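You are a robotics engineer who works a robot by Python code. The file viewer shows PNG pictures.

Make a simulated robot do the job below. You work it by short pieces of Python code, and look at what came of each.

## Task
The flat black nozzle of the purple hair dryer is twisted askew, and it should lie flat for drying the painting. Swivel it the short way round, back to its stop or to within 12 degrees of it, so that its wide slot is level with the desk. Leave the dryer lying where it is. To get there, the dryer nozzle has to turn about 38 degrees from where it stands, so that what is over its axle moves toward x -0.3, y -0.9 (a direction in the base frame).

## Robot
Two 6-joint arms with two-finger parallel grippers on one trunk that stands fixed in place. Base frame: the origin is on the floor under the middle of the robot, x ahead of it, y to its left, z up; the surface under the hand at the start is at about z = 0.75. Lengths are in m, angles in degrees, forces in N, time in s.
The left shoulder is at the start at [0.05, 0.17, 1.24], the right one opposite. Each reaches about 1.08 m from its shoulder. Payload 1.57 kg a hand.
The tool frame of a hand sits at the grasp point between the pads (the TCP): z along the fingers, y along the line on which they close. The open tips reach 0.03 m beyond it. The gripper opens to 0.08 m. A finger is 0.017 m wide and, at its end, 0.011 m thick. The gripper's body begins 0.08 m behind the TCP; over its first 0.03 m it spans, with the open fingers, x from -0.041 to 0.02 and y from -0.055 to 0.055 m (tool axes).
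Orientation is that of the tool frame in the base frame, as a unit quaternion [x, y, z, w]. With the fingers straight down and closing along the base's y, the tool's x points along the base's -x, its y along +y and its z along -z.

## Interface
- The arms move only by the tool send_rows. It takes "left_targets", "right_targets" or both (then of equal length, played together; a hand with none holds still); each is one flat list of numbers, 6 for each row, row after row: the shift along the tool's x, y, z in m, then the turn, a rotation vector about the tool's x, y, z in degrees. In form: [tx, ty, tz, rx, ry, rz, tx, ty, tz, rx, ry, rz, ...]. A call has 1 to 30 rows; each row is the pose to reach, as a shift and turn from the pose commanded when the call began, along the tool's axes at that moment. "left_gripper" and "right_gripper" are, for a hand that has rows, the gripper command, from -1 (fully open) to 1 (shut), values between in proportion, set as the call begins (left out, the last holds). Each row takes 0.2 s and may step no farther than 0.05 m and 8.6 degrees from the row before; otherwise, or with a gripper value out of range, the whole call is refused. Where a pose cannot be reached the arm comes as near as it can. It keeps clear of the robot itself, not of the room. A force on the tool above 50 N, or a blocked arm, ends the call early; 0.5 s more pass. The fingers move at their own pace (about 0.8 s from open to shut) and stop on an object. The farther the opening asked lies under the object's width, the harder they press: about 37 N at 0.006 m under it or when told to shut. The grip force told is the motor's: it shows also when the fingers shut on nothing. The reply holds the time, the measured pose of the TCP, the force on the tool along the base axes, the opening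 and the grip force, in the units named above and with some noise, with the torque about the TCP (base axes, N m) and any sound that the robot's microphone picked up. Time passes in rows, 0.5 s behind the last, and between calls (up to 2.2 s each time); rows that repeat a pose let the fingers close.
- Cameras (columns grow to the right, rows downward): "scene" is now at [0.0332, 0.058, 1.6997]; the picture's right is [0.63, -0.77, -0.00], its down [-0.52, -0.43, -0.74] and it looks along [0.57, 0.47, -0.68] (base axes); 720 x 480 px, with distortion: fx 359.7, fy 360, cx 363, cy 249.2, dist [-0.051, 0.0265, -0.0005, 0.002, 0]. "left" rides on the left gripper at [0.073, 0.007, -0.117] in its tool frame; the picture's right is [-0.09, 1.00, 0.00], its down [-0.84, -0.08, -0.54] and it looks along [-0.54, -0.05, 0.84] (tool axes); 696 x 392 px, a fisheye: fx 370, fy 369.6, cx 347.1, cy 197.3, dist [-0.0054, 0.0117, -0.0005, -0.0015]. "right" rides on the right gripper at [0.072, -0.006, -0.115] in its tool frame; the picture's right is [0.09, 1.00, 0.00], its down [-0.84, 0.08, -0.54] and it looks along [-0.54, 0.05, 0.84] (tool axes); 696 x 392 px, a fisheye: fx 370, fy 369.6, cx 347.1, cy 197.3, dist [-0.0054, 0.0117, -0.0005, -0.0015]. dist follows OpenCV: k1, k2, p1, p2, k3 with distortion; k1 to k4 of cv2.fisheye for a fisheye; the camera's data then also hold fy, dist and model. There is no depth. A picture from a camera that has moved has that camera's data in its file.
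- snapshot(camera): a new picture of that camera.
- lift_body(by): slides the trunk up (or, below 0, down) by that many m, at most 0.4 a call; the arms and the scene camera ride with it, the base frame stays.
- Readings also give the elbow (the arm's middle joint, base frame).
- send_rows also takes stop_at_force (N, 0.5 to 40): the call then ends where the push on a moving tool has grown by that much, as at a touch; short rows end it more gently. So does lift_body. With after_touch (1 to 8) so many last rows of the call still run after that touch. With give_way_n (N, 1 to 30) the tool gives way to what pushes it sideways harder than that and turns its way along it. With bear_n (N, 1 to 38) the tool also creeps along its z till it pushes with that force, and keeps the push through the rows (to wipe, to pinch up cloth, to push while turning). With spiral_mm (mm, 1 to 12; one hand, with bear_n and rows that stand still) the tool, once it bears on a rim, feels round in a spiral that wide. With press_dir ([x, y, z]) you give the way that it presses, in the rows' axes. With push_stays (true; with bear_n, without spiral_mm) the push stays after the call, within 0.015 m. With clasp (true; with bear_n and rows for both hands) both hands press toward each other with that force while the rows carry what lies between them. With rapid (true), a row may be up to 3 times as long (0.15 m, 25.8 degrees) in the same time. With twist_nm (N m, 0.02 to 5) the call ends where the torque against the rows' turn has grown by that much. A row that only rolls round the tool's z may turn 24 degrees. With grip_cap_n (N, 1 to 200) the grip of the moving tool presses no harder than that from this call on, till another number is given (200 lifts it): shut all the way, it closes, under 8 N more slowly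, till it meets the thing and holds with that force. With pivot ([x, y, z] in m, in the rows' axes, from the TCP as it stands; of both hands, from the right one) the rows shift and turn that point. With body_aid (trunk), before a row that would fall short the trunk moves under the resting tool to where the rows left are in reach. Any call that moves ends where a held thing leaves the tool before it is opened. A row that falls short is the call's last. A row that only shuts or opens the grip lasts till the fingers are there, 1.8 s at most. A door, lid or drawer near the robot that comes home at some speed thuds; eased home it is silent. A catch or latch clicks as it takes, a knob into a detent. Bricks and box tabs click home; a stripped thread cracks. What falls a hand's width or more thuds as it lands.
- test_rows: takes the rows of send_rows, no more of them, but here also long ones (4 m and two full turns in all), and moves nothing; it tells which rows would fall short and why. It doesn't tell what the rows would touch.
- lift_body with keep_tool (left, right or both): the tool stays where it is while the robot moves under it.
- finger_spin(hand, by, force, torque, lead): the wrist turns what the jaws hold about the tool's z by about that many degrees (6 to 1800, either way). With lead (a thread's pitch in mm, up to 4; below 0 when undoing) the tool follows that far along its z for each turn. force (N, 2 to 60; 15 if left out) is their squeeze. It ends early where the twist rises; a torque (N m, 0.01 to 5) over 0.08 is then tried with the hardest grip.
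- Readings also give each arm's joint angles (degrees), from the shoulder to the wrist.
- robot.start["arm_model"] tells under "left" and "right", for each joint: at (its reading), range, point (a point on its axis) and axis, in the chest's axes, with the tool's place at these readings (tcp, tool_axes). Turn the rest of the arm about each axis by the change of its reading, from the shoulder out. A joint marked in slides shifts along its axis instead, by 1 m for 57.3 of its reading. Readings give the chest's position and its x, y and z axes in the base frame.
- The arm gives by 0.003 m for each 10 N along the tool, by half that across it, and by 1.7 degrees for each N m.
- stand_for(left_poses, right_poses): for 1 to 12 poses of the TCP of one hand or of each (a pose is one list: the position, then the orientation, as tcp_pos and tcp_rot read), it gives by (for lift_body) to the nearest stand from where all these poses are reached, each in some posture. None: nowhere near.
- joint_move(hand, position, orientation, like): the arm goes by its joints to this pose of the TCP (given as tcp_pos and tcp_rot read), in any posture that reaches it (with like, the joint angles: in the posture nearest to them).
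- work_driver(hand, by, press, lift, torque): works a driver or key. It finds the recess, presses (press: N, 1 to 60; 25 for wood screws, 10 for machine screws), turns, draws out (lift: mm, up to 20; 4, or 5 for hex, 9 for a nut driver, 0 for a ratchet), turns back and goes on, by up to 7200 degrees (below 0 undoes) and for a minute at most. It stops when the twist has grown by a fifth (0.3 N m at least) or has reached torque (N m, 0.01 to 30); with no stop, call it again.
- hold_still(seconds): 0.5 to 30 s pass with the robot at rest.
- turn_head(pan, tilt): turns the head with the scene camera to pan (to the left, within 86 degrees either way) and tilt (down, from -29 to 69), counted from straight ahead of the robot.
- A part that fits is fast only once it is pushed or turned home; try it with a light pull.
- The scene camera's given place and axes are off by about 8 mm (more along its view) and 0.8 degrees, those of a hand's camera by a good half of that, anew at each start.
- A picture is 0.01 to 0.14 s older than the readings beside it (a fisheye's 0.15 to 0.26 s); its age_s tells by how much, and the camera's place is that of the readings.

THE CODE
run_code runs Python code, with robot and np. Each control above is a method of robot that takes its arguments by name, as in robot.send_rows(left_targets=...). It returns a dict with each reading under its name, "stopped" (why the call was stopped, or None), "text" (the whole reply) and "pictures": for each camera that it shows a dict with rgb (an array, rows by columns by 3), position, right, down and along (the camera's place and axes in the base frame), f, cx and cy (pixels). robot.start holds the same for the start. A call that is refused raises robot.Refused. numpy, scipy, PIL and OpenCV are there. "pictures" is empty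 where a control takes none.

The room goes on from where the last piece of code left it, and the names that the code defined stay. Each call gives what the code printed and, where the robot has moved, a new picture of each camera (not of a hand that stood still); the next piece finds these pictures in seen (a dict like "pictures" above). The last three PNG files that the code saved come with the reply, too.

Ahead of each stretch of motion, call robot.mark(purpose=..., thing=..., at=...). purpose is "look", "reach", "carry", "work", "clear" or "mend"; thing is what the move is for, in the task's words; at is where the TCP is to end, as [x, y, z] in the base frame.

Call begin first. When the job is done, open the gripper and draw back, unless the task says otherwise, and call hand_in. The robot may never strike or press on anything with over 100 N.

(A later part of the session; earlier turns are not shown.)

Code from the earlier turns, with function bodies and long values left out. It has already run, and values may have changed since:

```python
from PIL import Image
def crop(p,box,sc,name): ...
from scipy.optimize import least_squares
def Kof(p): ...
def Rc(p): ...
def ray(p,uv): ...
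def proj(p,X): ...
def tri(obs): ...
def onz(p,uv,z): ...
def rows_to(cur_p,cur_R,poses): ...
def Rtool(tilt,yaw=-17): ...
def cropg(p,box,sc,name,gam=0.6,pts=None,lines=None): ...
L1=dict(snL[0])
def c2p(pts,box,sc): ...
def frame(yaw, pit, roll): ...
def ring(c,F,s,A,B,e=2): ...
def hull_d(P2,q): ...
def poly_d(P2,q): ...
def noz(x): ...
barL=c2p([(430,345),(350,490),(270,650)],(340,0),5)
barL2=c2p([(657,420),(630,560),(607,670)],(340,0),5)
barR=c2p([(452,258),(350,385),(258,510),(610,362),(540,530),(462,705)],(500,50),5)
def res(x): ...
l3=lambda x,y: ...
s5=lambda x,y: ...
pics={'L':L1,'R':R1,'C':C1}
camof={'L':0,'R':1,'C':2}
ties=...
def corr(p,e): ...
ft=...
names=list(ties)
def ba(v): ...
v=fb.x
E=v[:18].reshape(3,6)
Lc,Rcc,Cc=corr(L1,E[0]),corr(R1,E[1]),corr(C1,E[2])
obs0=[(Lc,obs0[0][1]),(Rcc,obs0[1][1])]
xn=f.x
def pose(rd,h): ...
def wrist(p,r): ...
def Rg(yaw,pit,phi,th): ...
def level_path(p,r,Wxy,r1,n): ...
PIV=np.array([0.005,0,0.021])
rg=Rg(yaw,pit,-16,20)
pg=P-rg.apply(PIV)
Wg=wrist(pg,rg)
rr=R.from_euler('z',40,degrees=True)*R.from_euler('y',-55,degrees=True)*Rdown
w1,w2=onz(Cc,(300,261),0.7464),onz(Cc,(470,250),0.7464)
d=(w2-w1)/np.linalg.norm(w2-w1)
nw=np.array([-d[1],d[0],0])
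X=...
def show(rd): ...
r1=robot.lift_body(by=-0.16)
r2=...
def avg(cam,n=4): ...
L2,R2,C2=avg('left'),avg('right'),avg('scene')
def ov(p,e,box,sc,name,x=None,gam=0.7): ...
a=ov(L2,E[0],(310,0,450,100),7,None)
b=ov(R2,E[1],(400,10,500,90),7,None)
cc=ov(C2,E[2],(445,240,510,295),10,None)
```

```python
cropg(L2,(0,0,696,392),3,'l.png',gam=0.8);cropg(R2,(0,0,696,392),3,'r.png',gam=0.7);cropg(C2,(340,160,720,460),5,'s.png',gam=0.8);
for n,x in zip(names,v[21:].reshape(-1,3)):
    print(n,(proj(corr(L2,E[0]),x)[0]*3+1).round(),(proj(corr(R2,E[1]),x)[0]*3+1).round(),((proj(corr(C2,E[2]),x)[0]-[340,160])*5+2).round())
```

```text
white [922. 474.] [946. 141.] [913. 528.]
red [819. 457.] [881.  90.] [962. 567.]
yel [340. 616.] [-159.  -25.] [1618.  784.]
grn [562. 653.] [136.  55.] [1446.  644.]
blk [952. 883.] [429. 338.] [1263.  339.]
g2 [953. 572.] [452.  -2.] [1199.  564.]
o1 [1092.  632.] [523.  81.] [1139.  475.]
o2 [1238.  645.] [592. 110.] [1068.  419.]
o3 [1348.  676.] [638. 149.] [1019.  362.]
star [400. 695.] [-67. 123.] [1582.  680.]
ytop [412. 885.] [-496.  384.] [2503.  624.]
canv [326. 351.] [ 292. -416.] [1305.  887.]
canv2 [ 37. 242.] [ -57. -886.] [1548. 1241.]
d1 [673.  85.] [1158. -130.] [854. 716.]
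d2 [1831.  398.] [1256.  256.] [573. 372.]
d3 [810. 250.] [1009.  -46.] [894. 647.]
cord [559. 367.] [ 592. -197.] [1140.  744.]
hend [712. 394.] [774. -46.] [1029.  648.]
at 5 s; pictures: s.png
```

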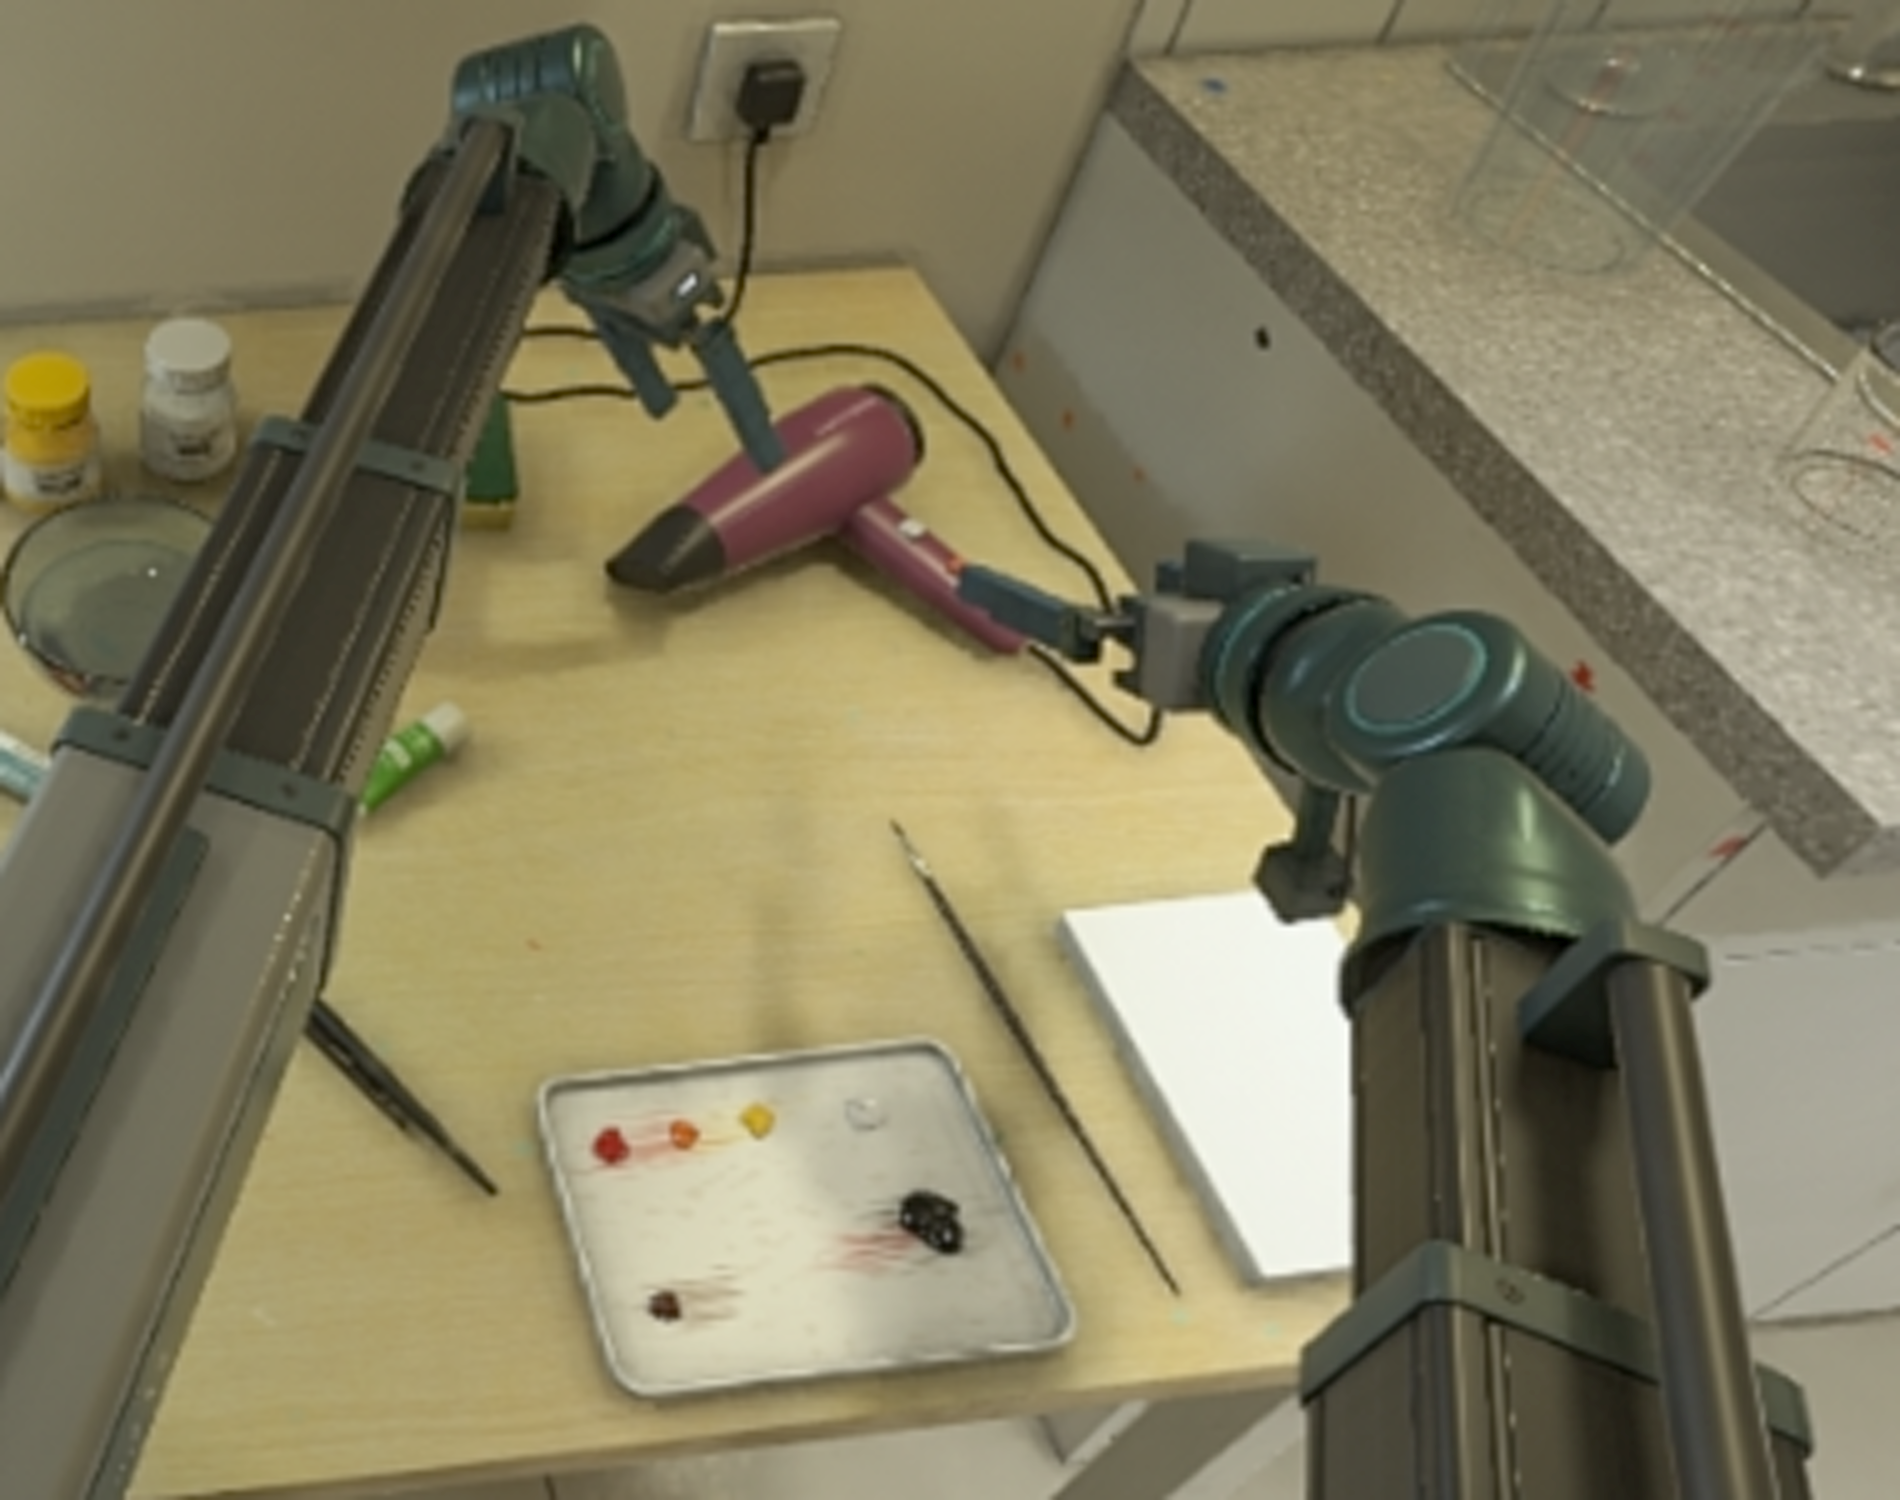

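View /workdir/runs/start0/l.png

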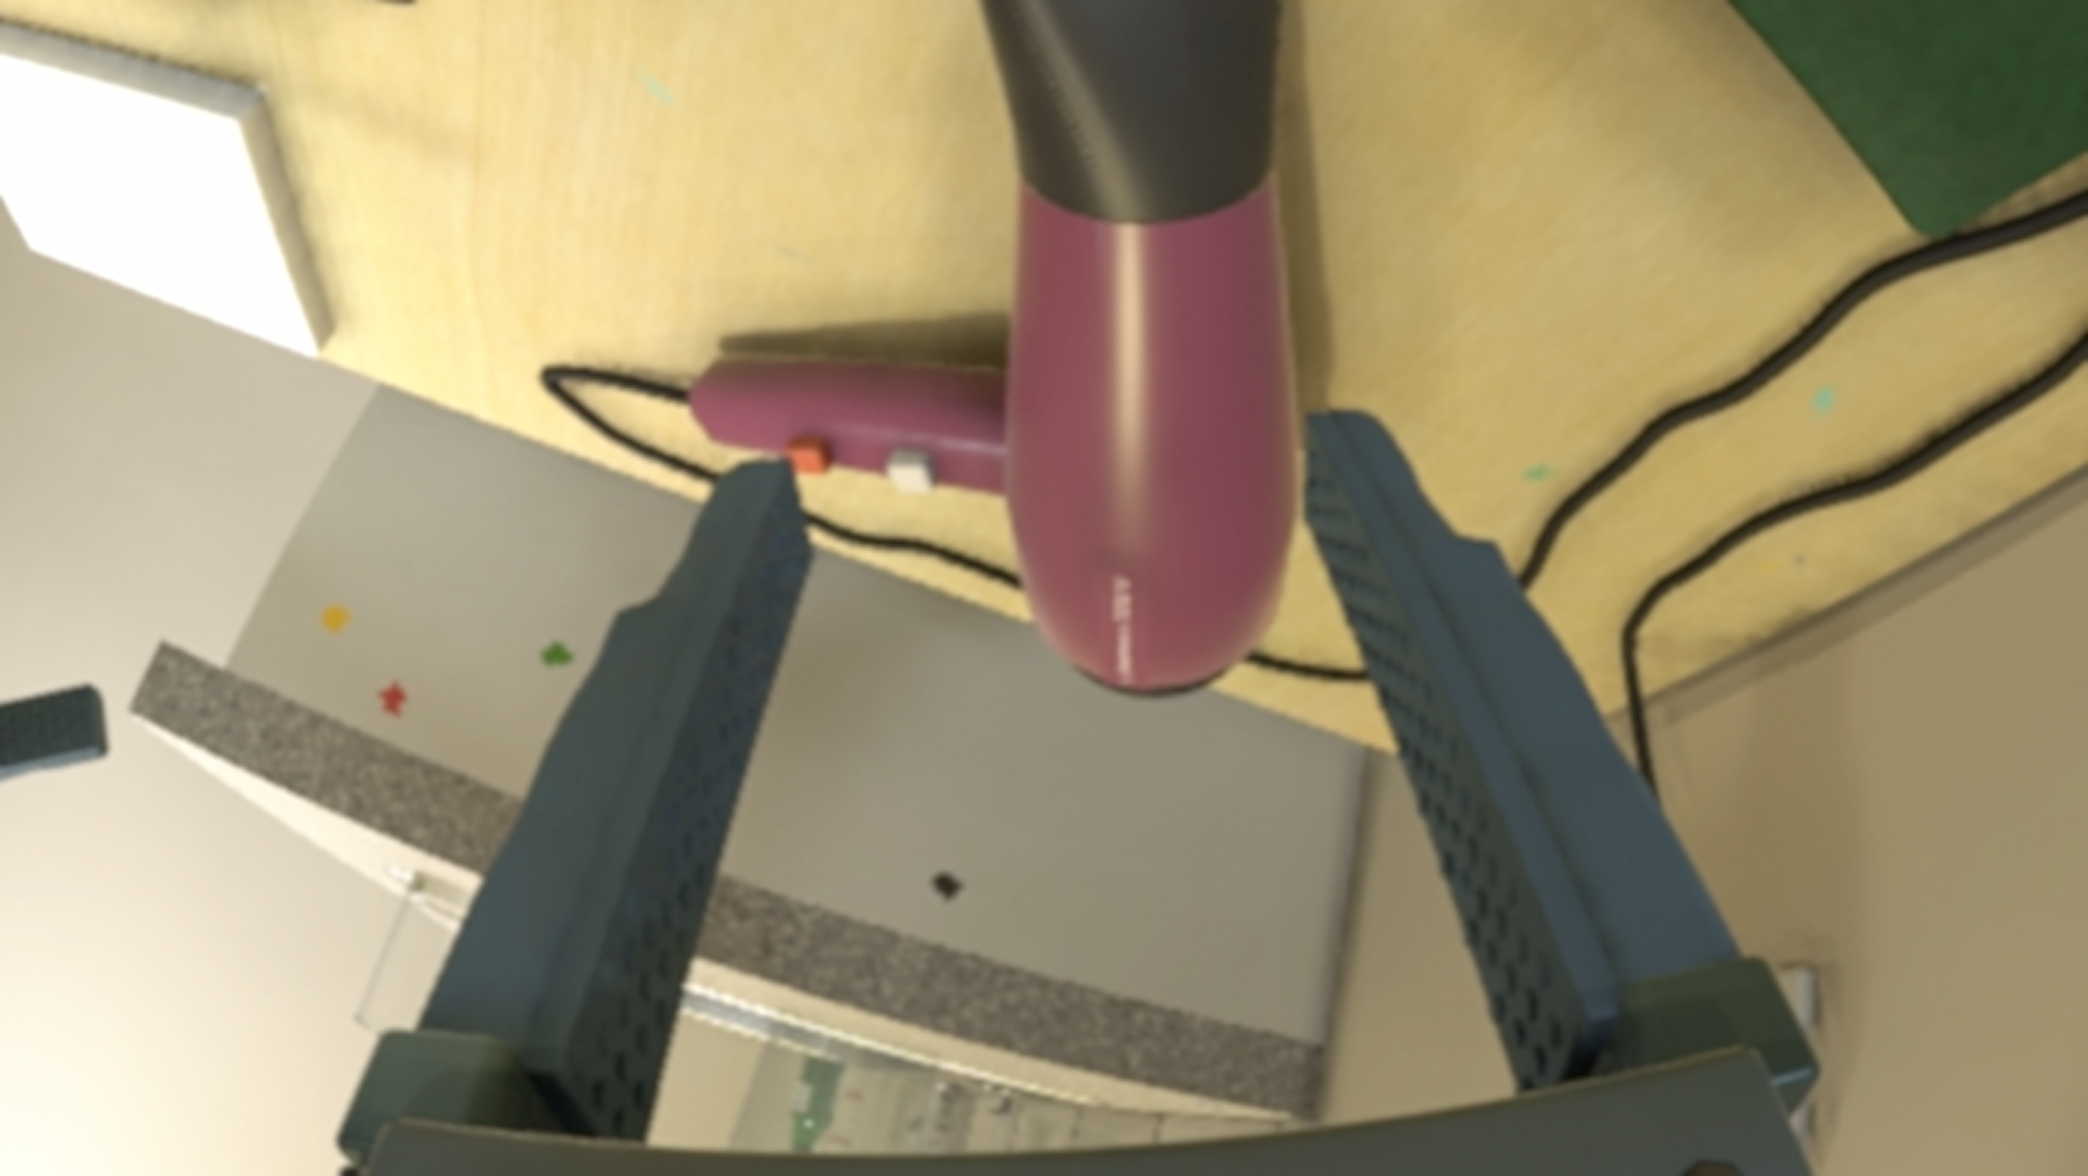

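View /workdir/runs/start0/r.png

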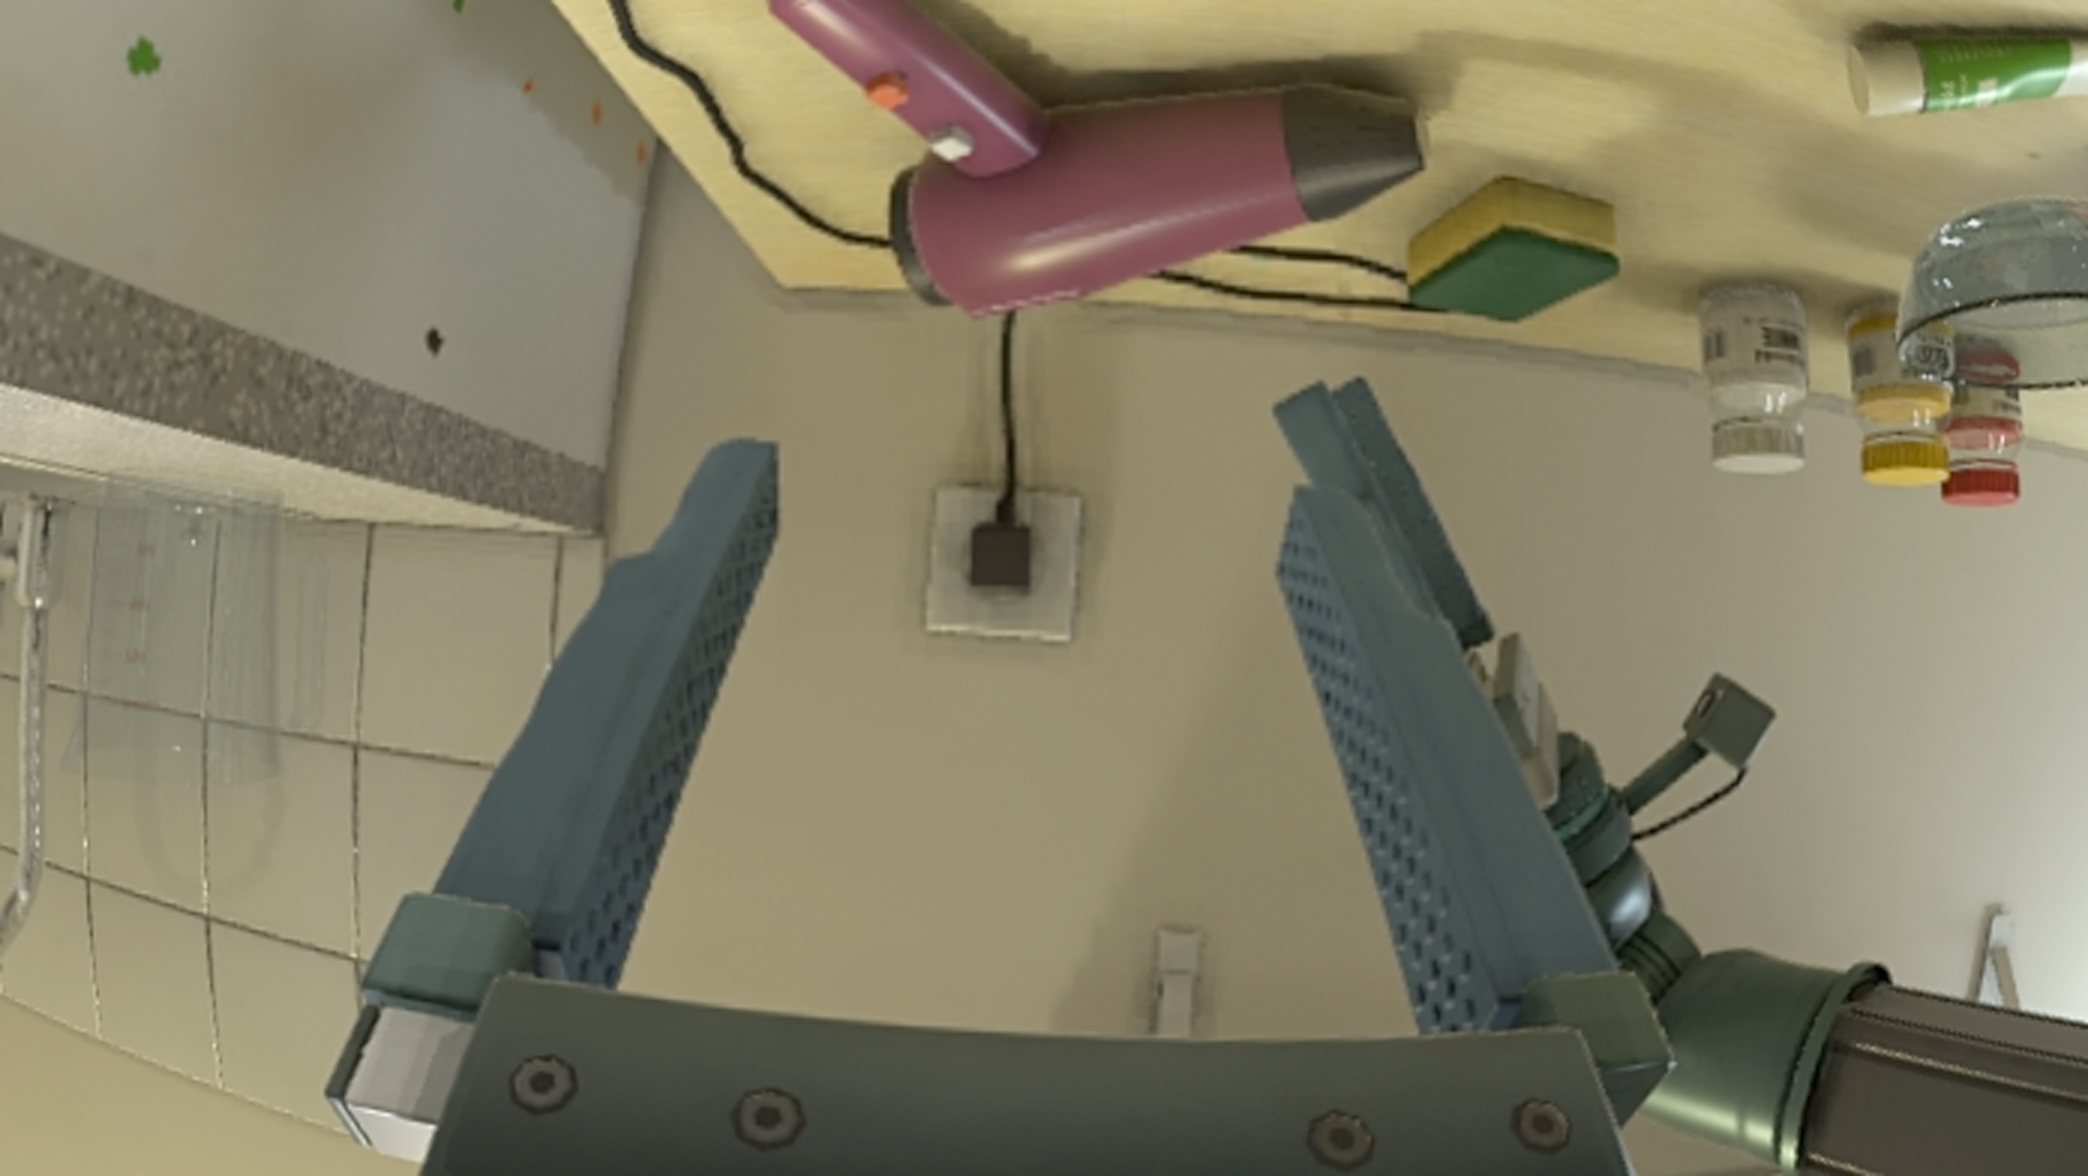

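```python
s5b=lambda x,y:c2p([(x,y)],(340,160),5)[0]
pics.update(L2=L2,R2=R2,C2=C2);camof.update(L2=0,R2=1,C2=2)
add={'white':dict(L2=l3(909,476),R2=l3(950,146),C2=s5b(911,527)),'red':dict(L2=l3(807,459),R2=l3(885,95)),
'yel':dict(L2=l3(335,618)),'grn':dict(L2=l3(556,655),R2=l3(143,57)),'blk':dict(L2=l3(947,885),R2=l3(434,341),C2=s5b(1262,338)),
'o1':dict(R2=l3(528,86),C2=s5b(1139,473)),'o2':dict(R2=l3(597,112),C2=s5b(1068,419)),'o3':dict(R2=l3(641,153),C2=s5b(1019,360)),
'star':dict(L2=l3(393,698),C2=s5b(1582,676)),'canv':dict(L2=l3(318,358)),'canv2':dict(L2=l3(30,247)),
'd1':dict(L2=l3(657,90),C2=s5b(853,715)),'d2':dict(L2=l3(1824,401),R2=l3(1256,262)),'d3':dict(L2=l3(795,255)),
'hend':dict(L2=l3(690,397))}
for n in add: ties[n].update(add[n])
ties['d4']=dict(R=l3(1764,614),L2=l3(1537,473),C2=s5b(703,405))
ties['d5']=dict(L=l3(1306,933),R2=l3(783,288),C2=s5b(912,267))
ties['canv3']=dict(L2=l3(240,120),C=s5(958,971),C2=s5b(1062,912))
names=list(ties)
T2L=pose(r2,'left');T2R=pose(r2,'right')
ft=[(k,T,sx,sy*0.04,uv) for k,T,sx,sy,uv in ft[:8]] if abs(ft[0][3])==1 else ft[:8]
ft+=[('L2',T2L,1,-0.0351,l3(790,460)),('L2',T2L,-1,-0.0351,l3(812,553)),('L2',T2L,1,0.0351,l3(1307,413)),('L2',T2L,-1,0.0351,l3(1305,508)),
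     ('R2',T2L,1,0.0351,l3(1362,377)),('R2',T2L,1,-0.0351,l3(1325,381))]
nobs={'L':dict(obs0[0][1],bar=np.vstack([barL,barL2])),'R':dict(obs0[1][1],bar=barR),
'L2':dict(sil=c2p([(118,5),(150,120),(190,270),(212,410),(822,10),(808,180),(802,300),(798,390)],(310,0),7),seam=c2p([(215,425),(290,475),(380,508),(500,522),(620,508),(720,468),(795,410)],(310,0),7),bar=c2p([(205,520),(197,680),(812,520),(828,680)],(310,0),7)),
'R2':dict(sil=c2p([(200,137),(255,128),(380,160),(490,190),(522,320),(430,380),(320,440),(262,447)],(400,10),7),seam=c2p([(190,150),(195,240),(212,330),(250,435)],(400,10),7),bar=np.vstack([c2p([(10,148),(150,140),(10,522),(200,460)],(400,10),7),[l3(1100,108),l3(1120,285)]])),
'C2':dict(sil=c2p([(160,330),(230,260),(295,207),(200,375),(265,388),(340,368),(390,347)],(445,240),10),seam=c2p([(310,207),(360,240),(390,285),(400,335)],(445,240),10),bar=c2p([(400,125),(500,310),(600,272)],(445,240),10))}
keys=list(pics)
def cams(v):
    E=v[:18].reshape(3,6);fs=v[21:24];D=v[37:37+6*len(keys)].reshape(-1,6);P={}
    for i,k in enumerate(keys):
        q=corr(pics[k],E[camof[k]]+D[i]);q['f']=q['f']*(1+fs[camof[k]]);q['fy']=q['fy']*(1+fs[camof[k]]);P[k]=q
    return P
def noz(x):
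    c=x[:3];F=frame(*x[3:6]);r0,l0,Ln,A,B=x[6:11]
    return [ring(c,F,0,r0,r0),ring(c,F,-l0,r0,r0),ring(c,F,-Ln,A,B,x[12])]
def ba(v):
    E=v[:18].reshape(3,6);fx,fz,zd=v[18:21];x=v[24:37];nD=37+6*len(keys);X=v[nD:].reshape(-1,3);out=[];P=cams(v)
    for n,Xi in zip(names,X):
        for k,uv in ties[n].items(): out+=list((proj(P[k],Xi)[0]-uv)/0.5)
        if n[0]=='d': out.append((Xi[2]-zd)/0.0005)
    for k,T,sx,y,uv in ft: out+=list((proj(P[k],T[0]+T[1].apply([sx*fx,y,fz]))[0]-uv)/1.2)
    rg_=noz(x);F=frame(*x[3:6])
    for k,o in nobs.items():
        out+=list(hull_d(proj(P[k],np.vstack(rg_)),o['sil'])/0.5);out+=list(poly_d(proj(P[k],rg_[0]),o['seam'])/0.5)
        out+=list(hull_d(proj(P[k],np.vstack([rg_[0],ring(x[:3],F,0.11,x[11],x[11])])),o['bar'])/1.0)
    out+=list((E[:2]/np.array([.003,.003,.006]+[.3]*3)).ravel())+list(E[2]/np.array([.005,.005,.008]+[.5]*3))
    out+=list((v[37:nD].reshape(-1,6)/np.array([.0005]*3+[.07]*3)).ravel())+list(v[21:24]/0.003)
    out+=[(fx-0.008)/0.001,(fz-0.03)/0.001,(zd-0.75)/0.01,(x[5]+38)/3,(x[12]-2.5)/1]
    return np.array(out)
xs=np.r_[xn[:10],0.009,xn[11],2.3]
v0=np.r_[E.ravel(),0.008,0.03,0.748,0,0,0,xs,np.zeros(6*len(keys)),np.concatenate([tri([(pics[k],uv) for k,uv in ties[n].items()])[0] for n in names])]
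fb=least_squares(ba,v0,x_scale='jac',loss='soft_l1',max_nfev=40);v=fb.x;E=v[:18].reshape(3,6);xn=v[24:37]
print(E,v[18:24],np.sqrt(np.mean(fb.fun**2)));print(xn)
sd=np.sqrt(np.diag(np.linalg.pinv(fb.jac.T@fb.jac)));print(sd[18:21],sd[24:37]);print(v[37:73].reshape(-1,6))
PC=cams(v)
Image.fromarray(cropg(L2,(310,0,450,100),7,None,lines=[proj(PC['L2'],r) for r in noz(xn)])).save('a.png')
Image.fromarray(cropg(R2,(400,10,500,90),7,None,lines=[proj(PC['R2'],r) for r in noz(xn)])).save('b.png')
Image.fromarray(cropg(L1,(410,5,500,95),8,None,lines=[proj(PC['L'],r) for r in noz(xn)])).save('c.png')
print('lowest nozzle pts',[r[:,2].min() for r in noz(xn)])
```

```text
[[-0.0008 -0.0024  0.0113  0.0831  0.2188  0.3022]
 [ 0.0001 -0.002  -0.0121  0.3274  0.1471  0.1574]
 [ 0.0032 -0.0007  0.0106 -0.1223 -0.1412  0.6188]] [ 0.0076  0.0279  0.7498 -0.0028 -0.0048  0.0009] 0.7364783690009843
[  0.816    0.2669   0.7782 -19.9119  -5.9951 -35.938    0.0246   0.0078
   0.0447   0.0288   0.0082   0.0394   3.1914]
[0.0002 0.0012 0.0009] [0.0005 0.0005 0.0008 0.2832 0.4124 1.2125 0.0002 0.0011 0.0003 0.0005
 0.0007 0.0007 0.7709]
[[-0.0011 -0.0002 -0.0002 -0.0029 -0.0117 -0.017 ]
 [ 0.0002 -0.0006  0.0002  0.0434  0.0597  0.0462]
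 [-0.      0.     -0.     -0.0084  0.0072 -0.0061]
 [ 0.0009  0.0002  0.0003  0.0073  0.0222  0.0307]
 [-0.0002  0.0004 -0.0002 -0.0266 -0.0457 -0.0346]
 [ 0.     -0.      0.      0.006  -0.01    0.014 ]]
lowest nozzle pts [np.float64(0.7537059756054555), np.float64(0.7528877639536751), np.float64(0.7538705512856834)]
at 5 s; pictures: a.png, b.png, c.png
```

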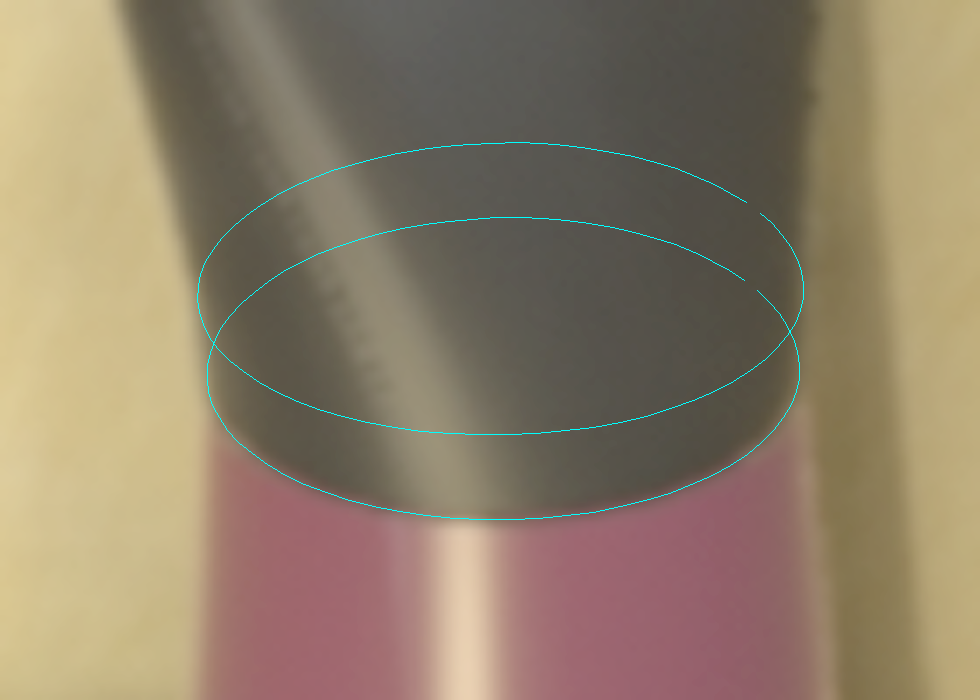

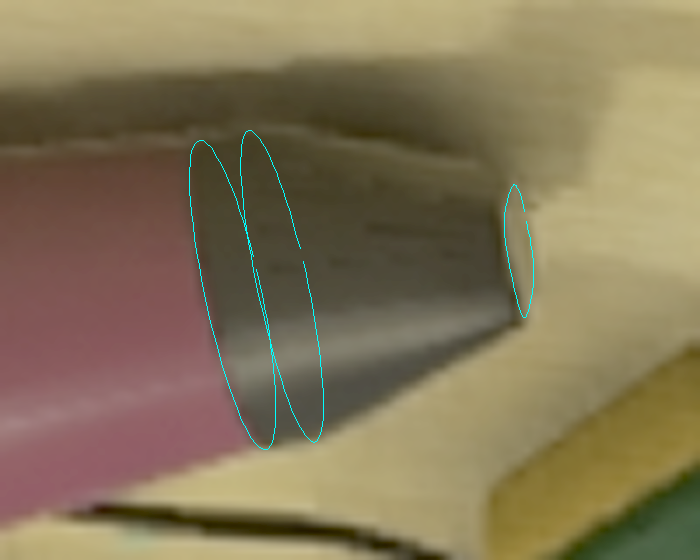

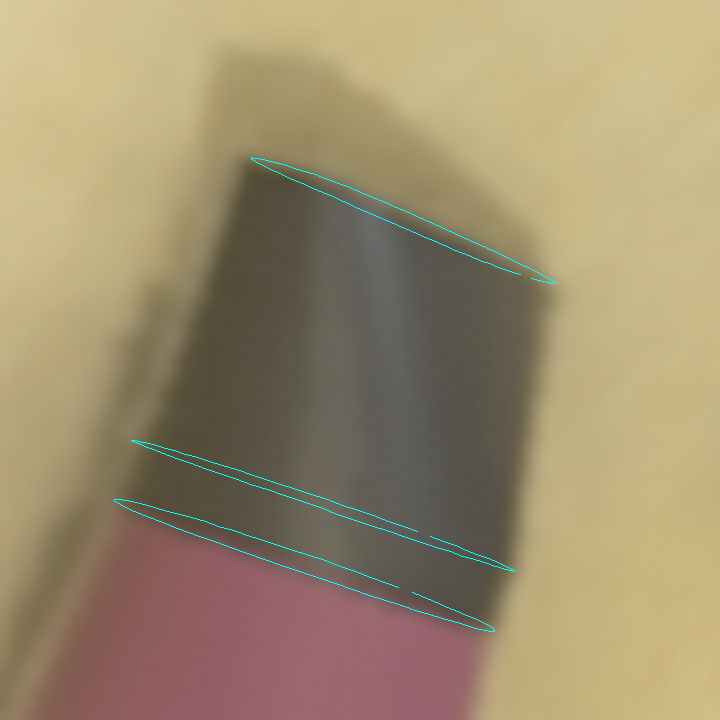

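```python
c=xn[:3];yaw,pit=xn[3],xn[4];ZD=v[20]
P=c-0.019*frame(yaw,pit,0)[:,0]
p2,q2=T2L
pg=P-q2.apply(PIV);dz=pg[2]-p2[2];print('P',P,'pg',pg,'delta',pg-p2)
def corners(p,r,half): return np.array([p+r.apply([sx*0.0085,sy*(half+t),0.03]) for sx in(1,-1) for sy in (1,-1) for t in (0,0.011)])
print('lowest finger corner over desk',corners(p2+[0,0,dz],q2,0.0351)[:,2].min()-ZD)
# clearance of the pads to the nozzle on the way down
rgs=noz(xn);surf=np.vstack([rgs[0],rgs[1]]+[rgs[1]+(rgs[2]-rgs[1])*t for t in np.linspace(0,1,20)]+[ring(c,frame(*xn[3:6]),s,0.0246+0.135*s,0.0246+0.135*s) for s in np.linspace(0,0.03,10)])
for h in (0.04,0.03,0.02,0.01,0.005,0):
    loc=q2.inv().apply(surf-(p2+[0,0,dz+h]));m=(abs(loc[:,0])<0.011)&(loc[:,2]<0.032)
    if m.any(): print(h,loc[m,1].min(),loc[m,1].max())
robot.mark(purpose='reach',thing='dryer nozzle',at=[float(x) for x in pg])
r3=robot.lift_body(by=float(dz),stop_at_force=5);show(r3)
```

```text
P [0.7982 0.2734 0.7762] pg [0.7955 0.2806 0.7964] delta [-0.0023 -0.0033 -0.094 ]
lowest finger corner over desk 0.004625576181991775
0.03 -0.012921084136864401 0.01671549658038461
0.02 -0.02250424796409034 0.023421904572681146
0.01 -0.026584592814126815 0.02432500515032128
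0.005 -0.028134706783166024 0.02312091213497932
0 -0.029799718038413615 0.021928577635906776
time: 11.7
left_tcp_pos: [0.7967, 0.2823, 0.7958]
left_tcp_rot: [0.149, 0.952, -0.173, 0.204]
left_wrist_force: [0.0, 0.4, -0.1]
left_torque: [-0.02, 0.0, 0.01]
left_opening: 0.0702
left_grasp_force: 0.1
left_joint angles: [16.5, 0.0, 7.4, 9.8, 28.8, -77.7, -37.4]
left_elbow: [0.6253, 0.3423, 0.986]
right_tcp_pos: [0.7169, 0.0638, 0.8589]
right_tcp_rot: [-0.302, 0.835, 0.158, 0.432]
right_wrist_force: [-0.4, 0.4, 1.3]
right_torque: [0.0, 0.01, 0.01]
right_opening: 0.0801
right_grasp_force: 0.0
right_joint angles: [-12.7, 0.0, 3.1, 5.0, 33.1, -43.5, -41.8]
right_elbow: [0.4811, -0.0719, 0.9867]
trunk travel left (down, up): [-0.491, 0.479]
chest position: [0.0009, 0.0002, 0.9865]
chest axes: [[1.0, 0.0, -0.0014], [0.0, 1.0, -0.0005], [0.0014, 0.0005, 1.0]]
head pan, tilt: [39.4, 42.6]
at 12 s; pictures: scene, right, left
```

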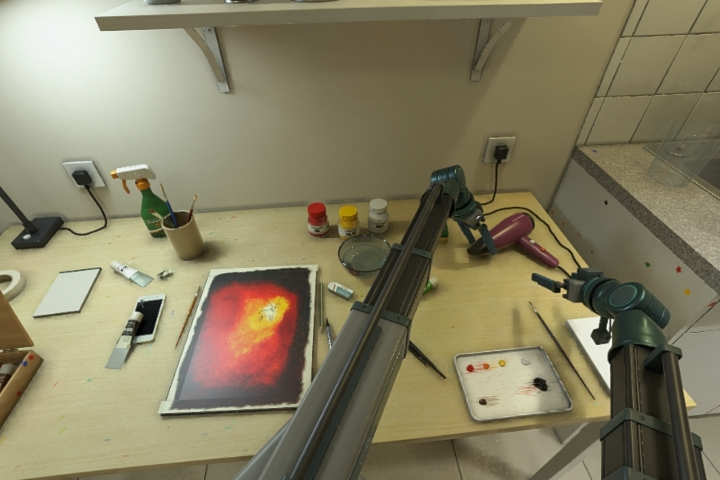

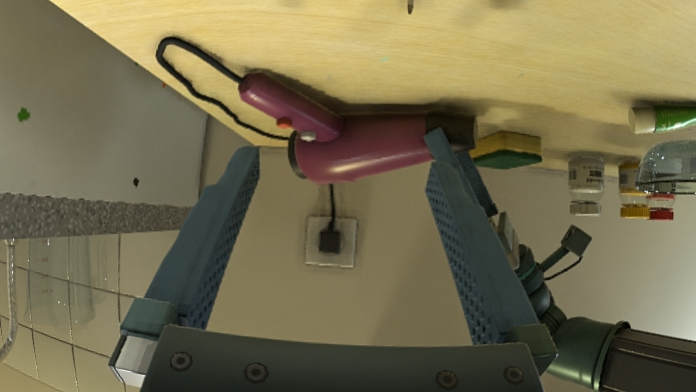

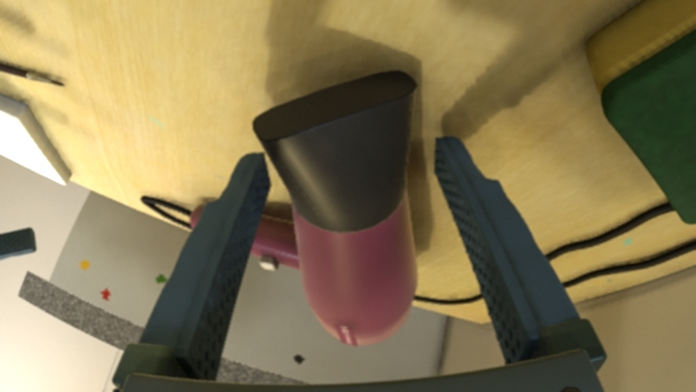

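```python
L3,R3,C3=avg('left'),avg('right'),avg('scene')
def cc_(p,i):
    q=corr(p,E[i]);q['f']=q['f']*(1+v[21+i]);q['fy']=q['fy']*(1+v[21+i]);return q
Image.fromarray(cropg(L3,(230,50,470,250),5,None,gam=0.55,lines=[proj(cc_(L3,0),r) for r in noz(xn)])).save('a.png')
Image.fromarray(cropg(R3,(400,90,500,180),8,None,lines=[proj(cc_(R3,1),r) for r in noz(xn)])).save('b.png')
print(L3['position'])
```

```text
[0.6948 0.3507 0.8644]
at 12 s; pictures: a.png, b.png
```

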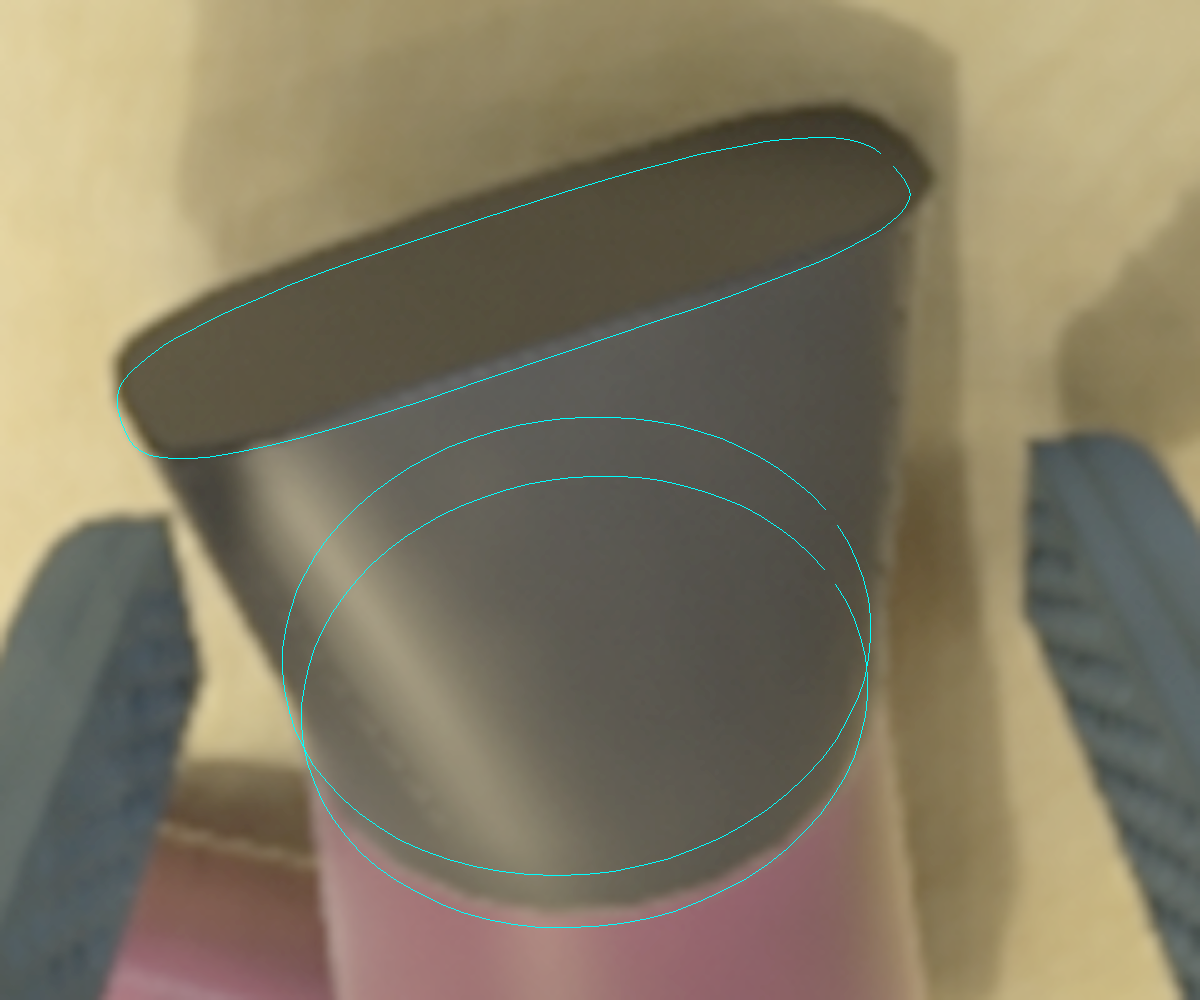

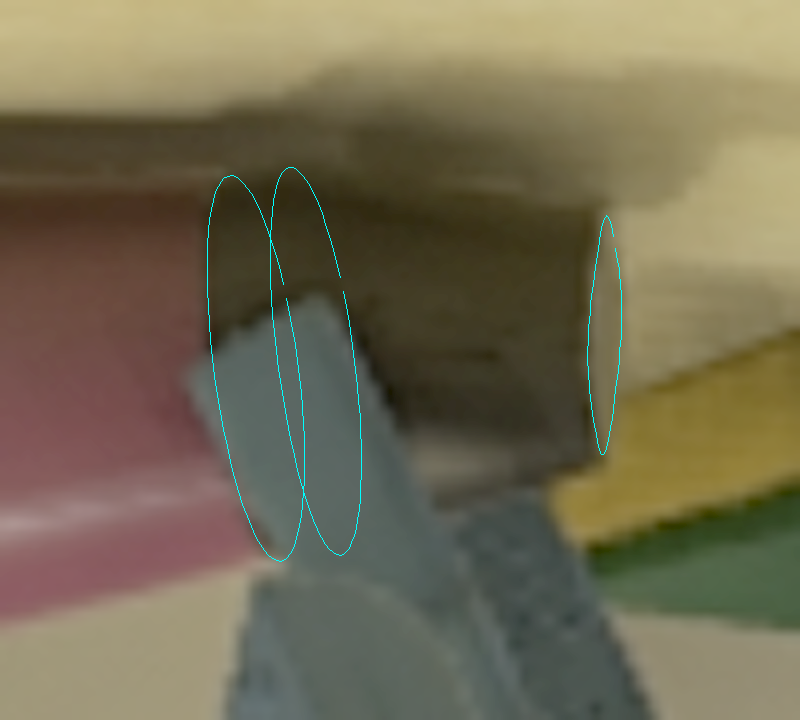

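```python
b3=(230,50)
tip3=c2p([(113,362),(150,322),(240,278),(420,211),(600,155),(740,118),(835,101),(890,125),(934,178),(900,212),(780,258),(600,320),(420,385),(280,433),(190,452),(150,445),(125,405)],b3,5)
nobs['L3']=dict(sil=np.vstack([c2p([(165,480),(225,590),(285,690),(305,770),(915,240),(900,400),(885,560),(878,700)],b3,5),tip3[:9]]),seam=c2p([(330,810),(410,875),(500,905),(570,912),(680,892),(770,845),(850,760)],b3,5),bar=c2p([(320,880),(335,990),(900,830),(925,990)],b3,5))
pics['L3']=L3;camof['L3']=0;keys=list(pics)
_ba=ba
def ba2(v):
    o=_ba(v);P_=cams(v);return np.r_[o,poly_d(proj(P_['L3'],noz(v[24:37])[2]),tip3)/0.6]
v0=np.r_[v[:73],np.zeros(6),v[73:]]
fb=least_squares(ba2,v0,x_scale='jac',loss='soft_l1',max_nfev=30);v=fb.x;E=v[:18].reshape(3,6);xn=v[24:37]
print(E,v[18:24],np.sqrt(np.mean(fb.fun**2)));print(xn,v[73:79])
PC=cams(v)
Image.fromarray(cropg(L3,(230,50,470,250),5,None,gam=0.55,lines=[proj(PC['L3'],r) for r in noz(xn)])).save('a.png')
c=xn[:3];yaw,pit=xn[3],xn[4];ZD=v[20]
p3,q3=pose(r3,'left')
for pp,qq in ((p3,q3),(p2+[0,0,dz],q2)):
    print('axis pts in tool',[qq.inv().apply(c-s*frame(yaw,pit,0)[:,0]-pp) for s in (0,0.019,0.045)])
print('nozzle lowest',[r[:,2].min()-ZD for r in noz(xn)])
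```

```text
[[-0.0011 -0.002   0.0122  0.1206  0.2487  0.3015]
 [ 0.0002 -0.0018 -0.0121  0.3634  0.1343  0.1961]
 [ 0.0031 -0.001   0.0095 -0.1305 -0.1637  0.649 ]] [ 0.0076  0.028   0.7496 -0.0048 -0.0056  0.0009] 0.8785352906516275
[  0.8159   0.267    0.7782 -20.2231  -6.1104 -37.2456   0.0246   0.0077
   0.0445   0.0289   0.0085   0.04     4.3752] [-0.0001  0.001   0.0014 -0.0309  0.0074 -0.0125]
axis pts in tool [array([-0.0123, -0.0022,  0.0275]), array([ 0.0055, -0.002 ,  0.0207]), array([ 0.0297, -0.0019,  0.0114])]
axis pts in tool [array([-0.0113, -0.0038,  0.0283]), array([ 0.0064, -0.0036,  0.0215]), array([ 0.0307, -0.0035,  0.0121])]
nozzle lowest [np.float64(0.004231526851189327), np.float64(0.00341328595183521), np.float64(0.0027041874428579415)]
at 12 s; pictures: a.png
```

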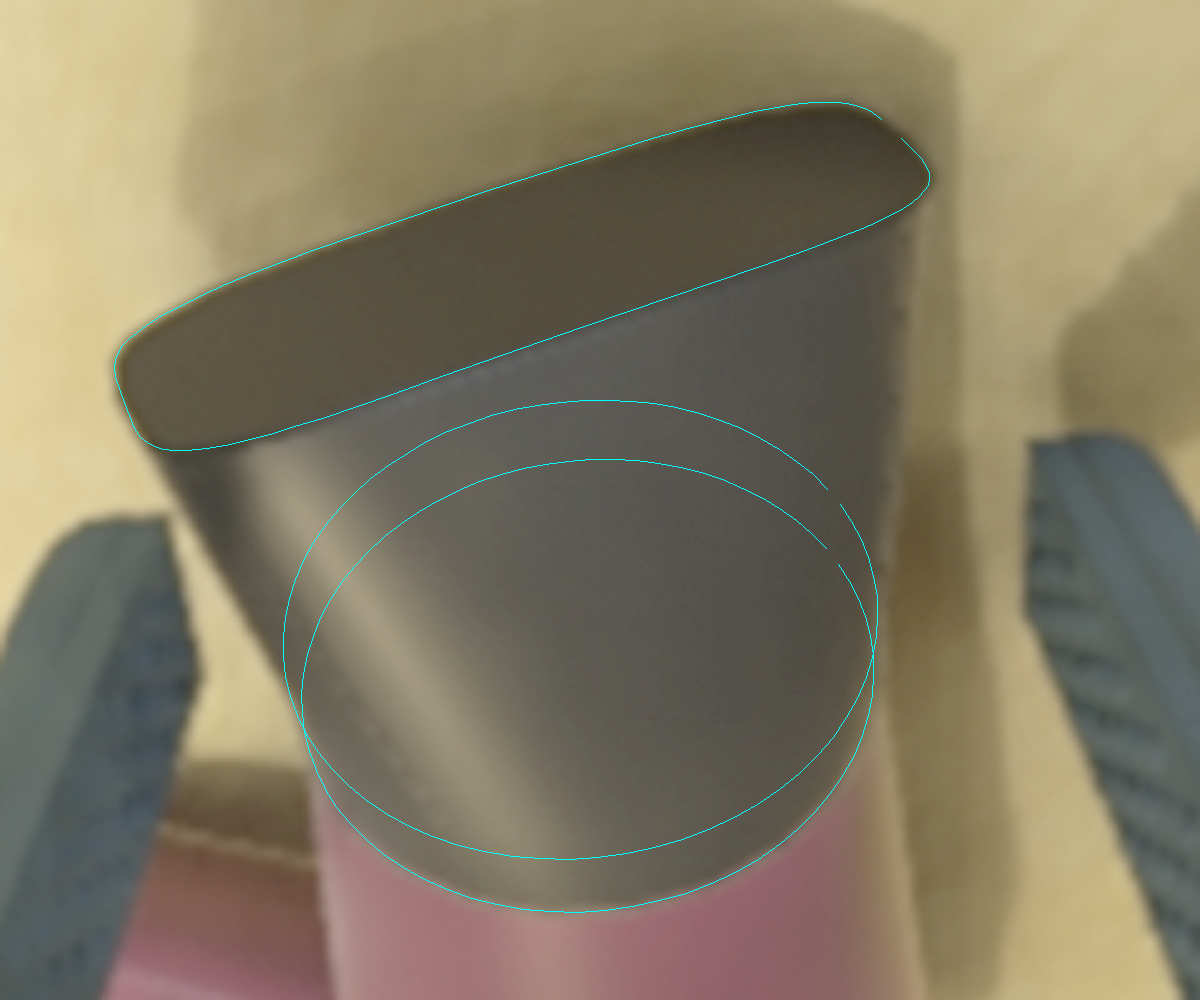

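```python
wv=frame(yaw,0,0)[:,1];sh=-0.0035*wv
rows=[]
for t in (0.7,1,1,1,1): rows+=[float(x) for x in q3.inv().apply(sh*t)]+[0,0,0]
robot.mark(purpose='reach',thing='dryer nozzle',at=[float(x) for x in p3+sh])
r4=robot.send_rows(left_targets=rows,left_gripper=1,grip_cap_n=24);show(r4)
```

```text
time: 13.0
left_tcp_pos: [0.7956, 0.2792, 0.7979]
left_tcp_rot: [0.15, 0.952, -0.175, 0.203]
left_wrist_force: [-0.1, 0.7, -0.6]
left_mean force: [-0.88, 0.12, 0.33]
left_torque: [-0.01, -0.1, -0.03]
left_opening: 0.0561
left_grasp_force: 22.3
left_joint angles: [16.2, 0.0, 7.4, 9.8, 28.8, -77.8, -37.3]
left_elbow: [0.625, 0.3354, 0.9862]
right_tcp_pos: [0.7168, 0.0638, 0.859]
right_tcp_rot: [-0.302, 0.835, 0.158, 0.432]
right_wrist_force: [0.2, 0.0, -0.4]
right_mean force: [-0.24, -0.07, 0.15]
right_torque: [-0.03, 0.02, -0.03]
right_opening: 0.0801
right_grasp_force: 0.2
right_joint angles: [-12.7, 0.0, 3.1, 5.0, 33.1, -43.5, -41.8]
right_elbow: [0.4811, -0.0719, 0.9867]
left joints allow a turn about the tool's z of: [130.0, -210.0]
trunk travel left (down, up): [-0.491, 0.479]
chest position: [0.0008, 0.0002, 0.9865]
chest axes: [[1.0, 0.0, -0.0013], [0.0, 1.0, -0.0005], [0.0013, 0.0005, 1.0]]
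head pan, tilt: [39.4, 42.6]
at 13 s; pictures: scene, left
```

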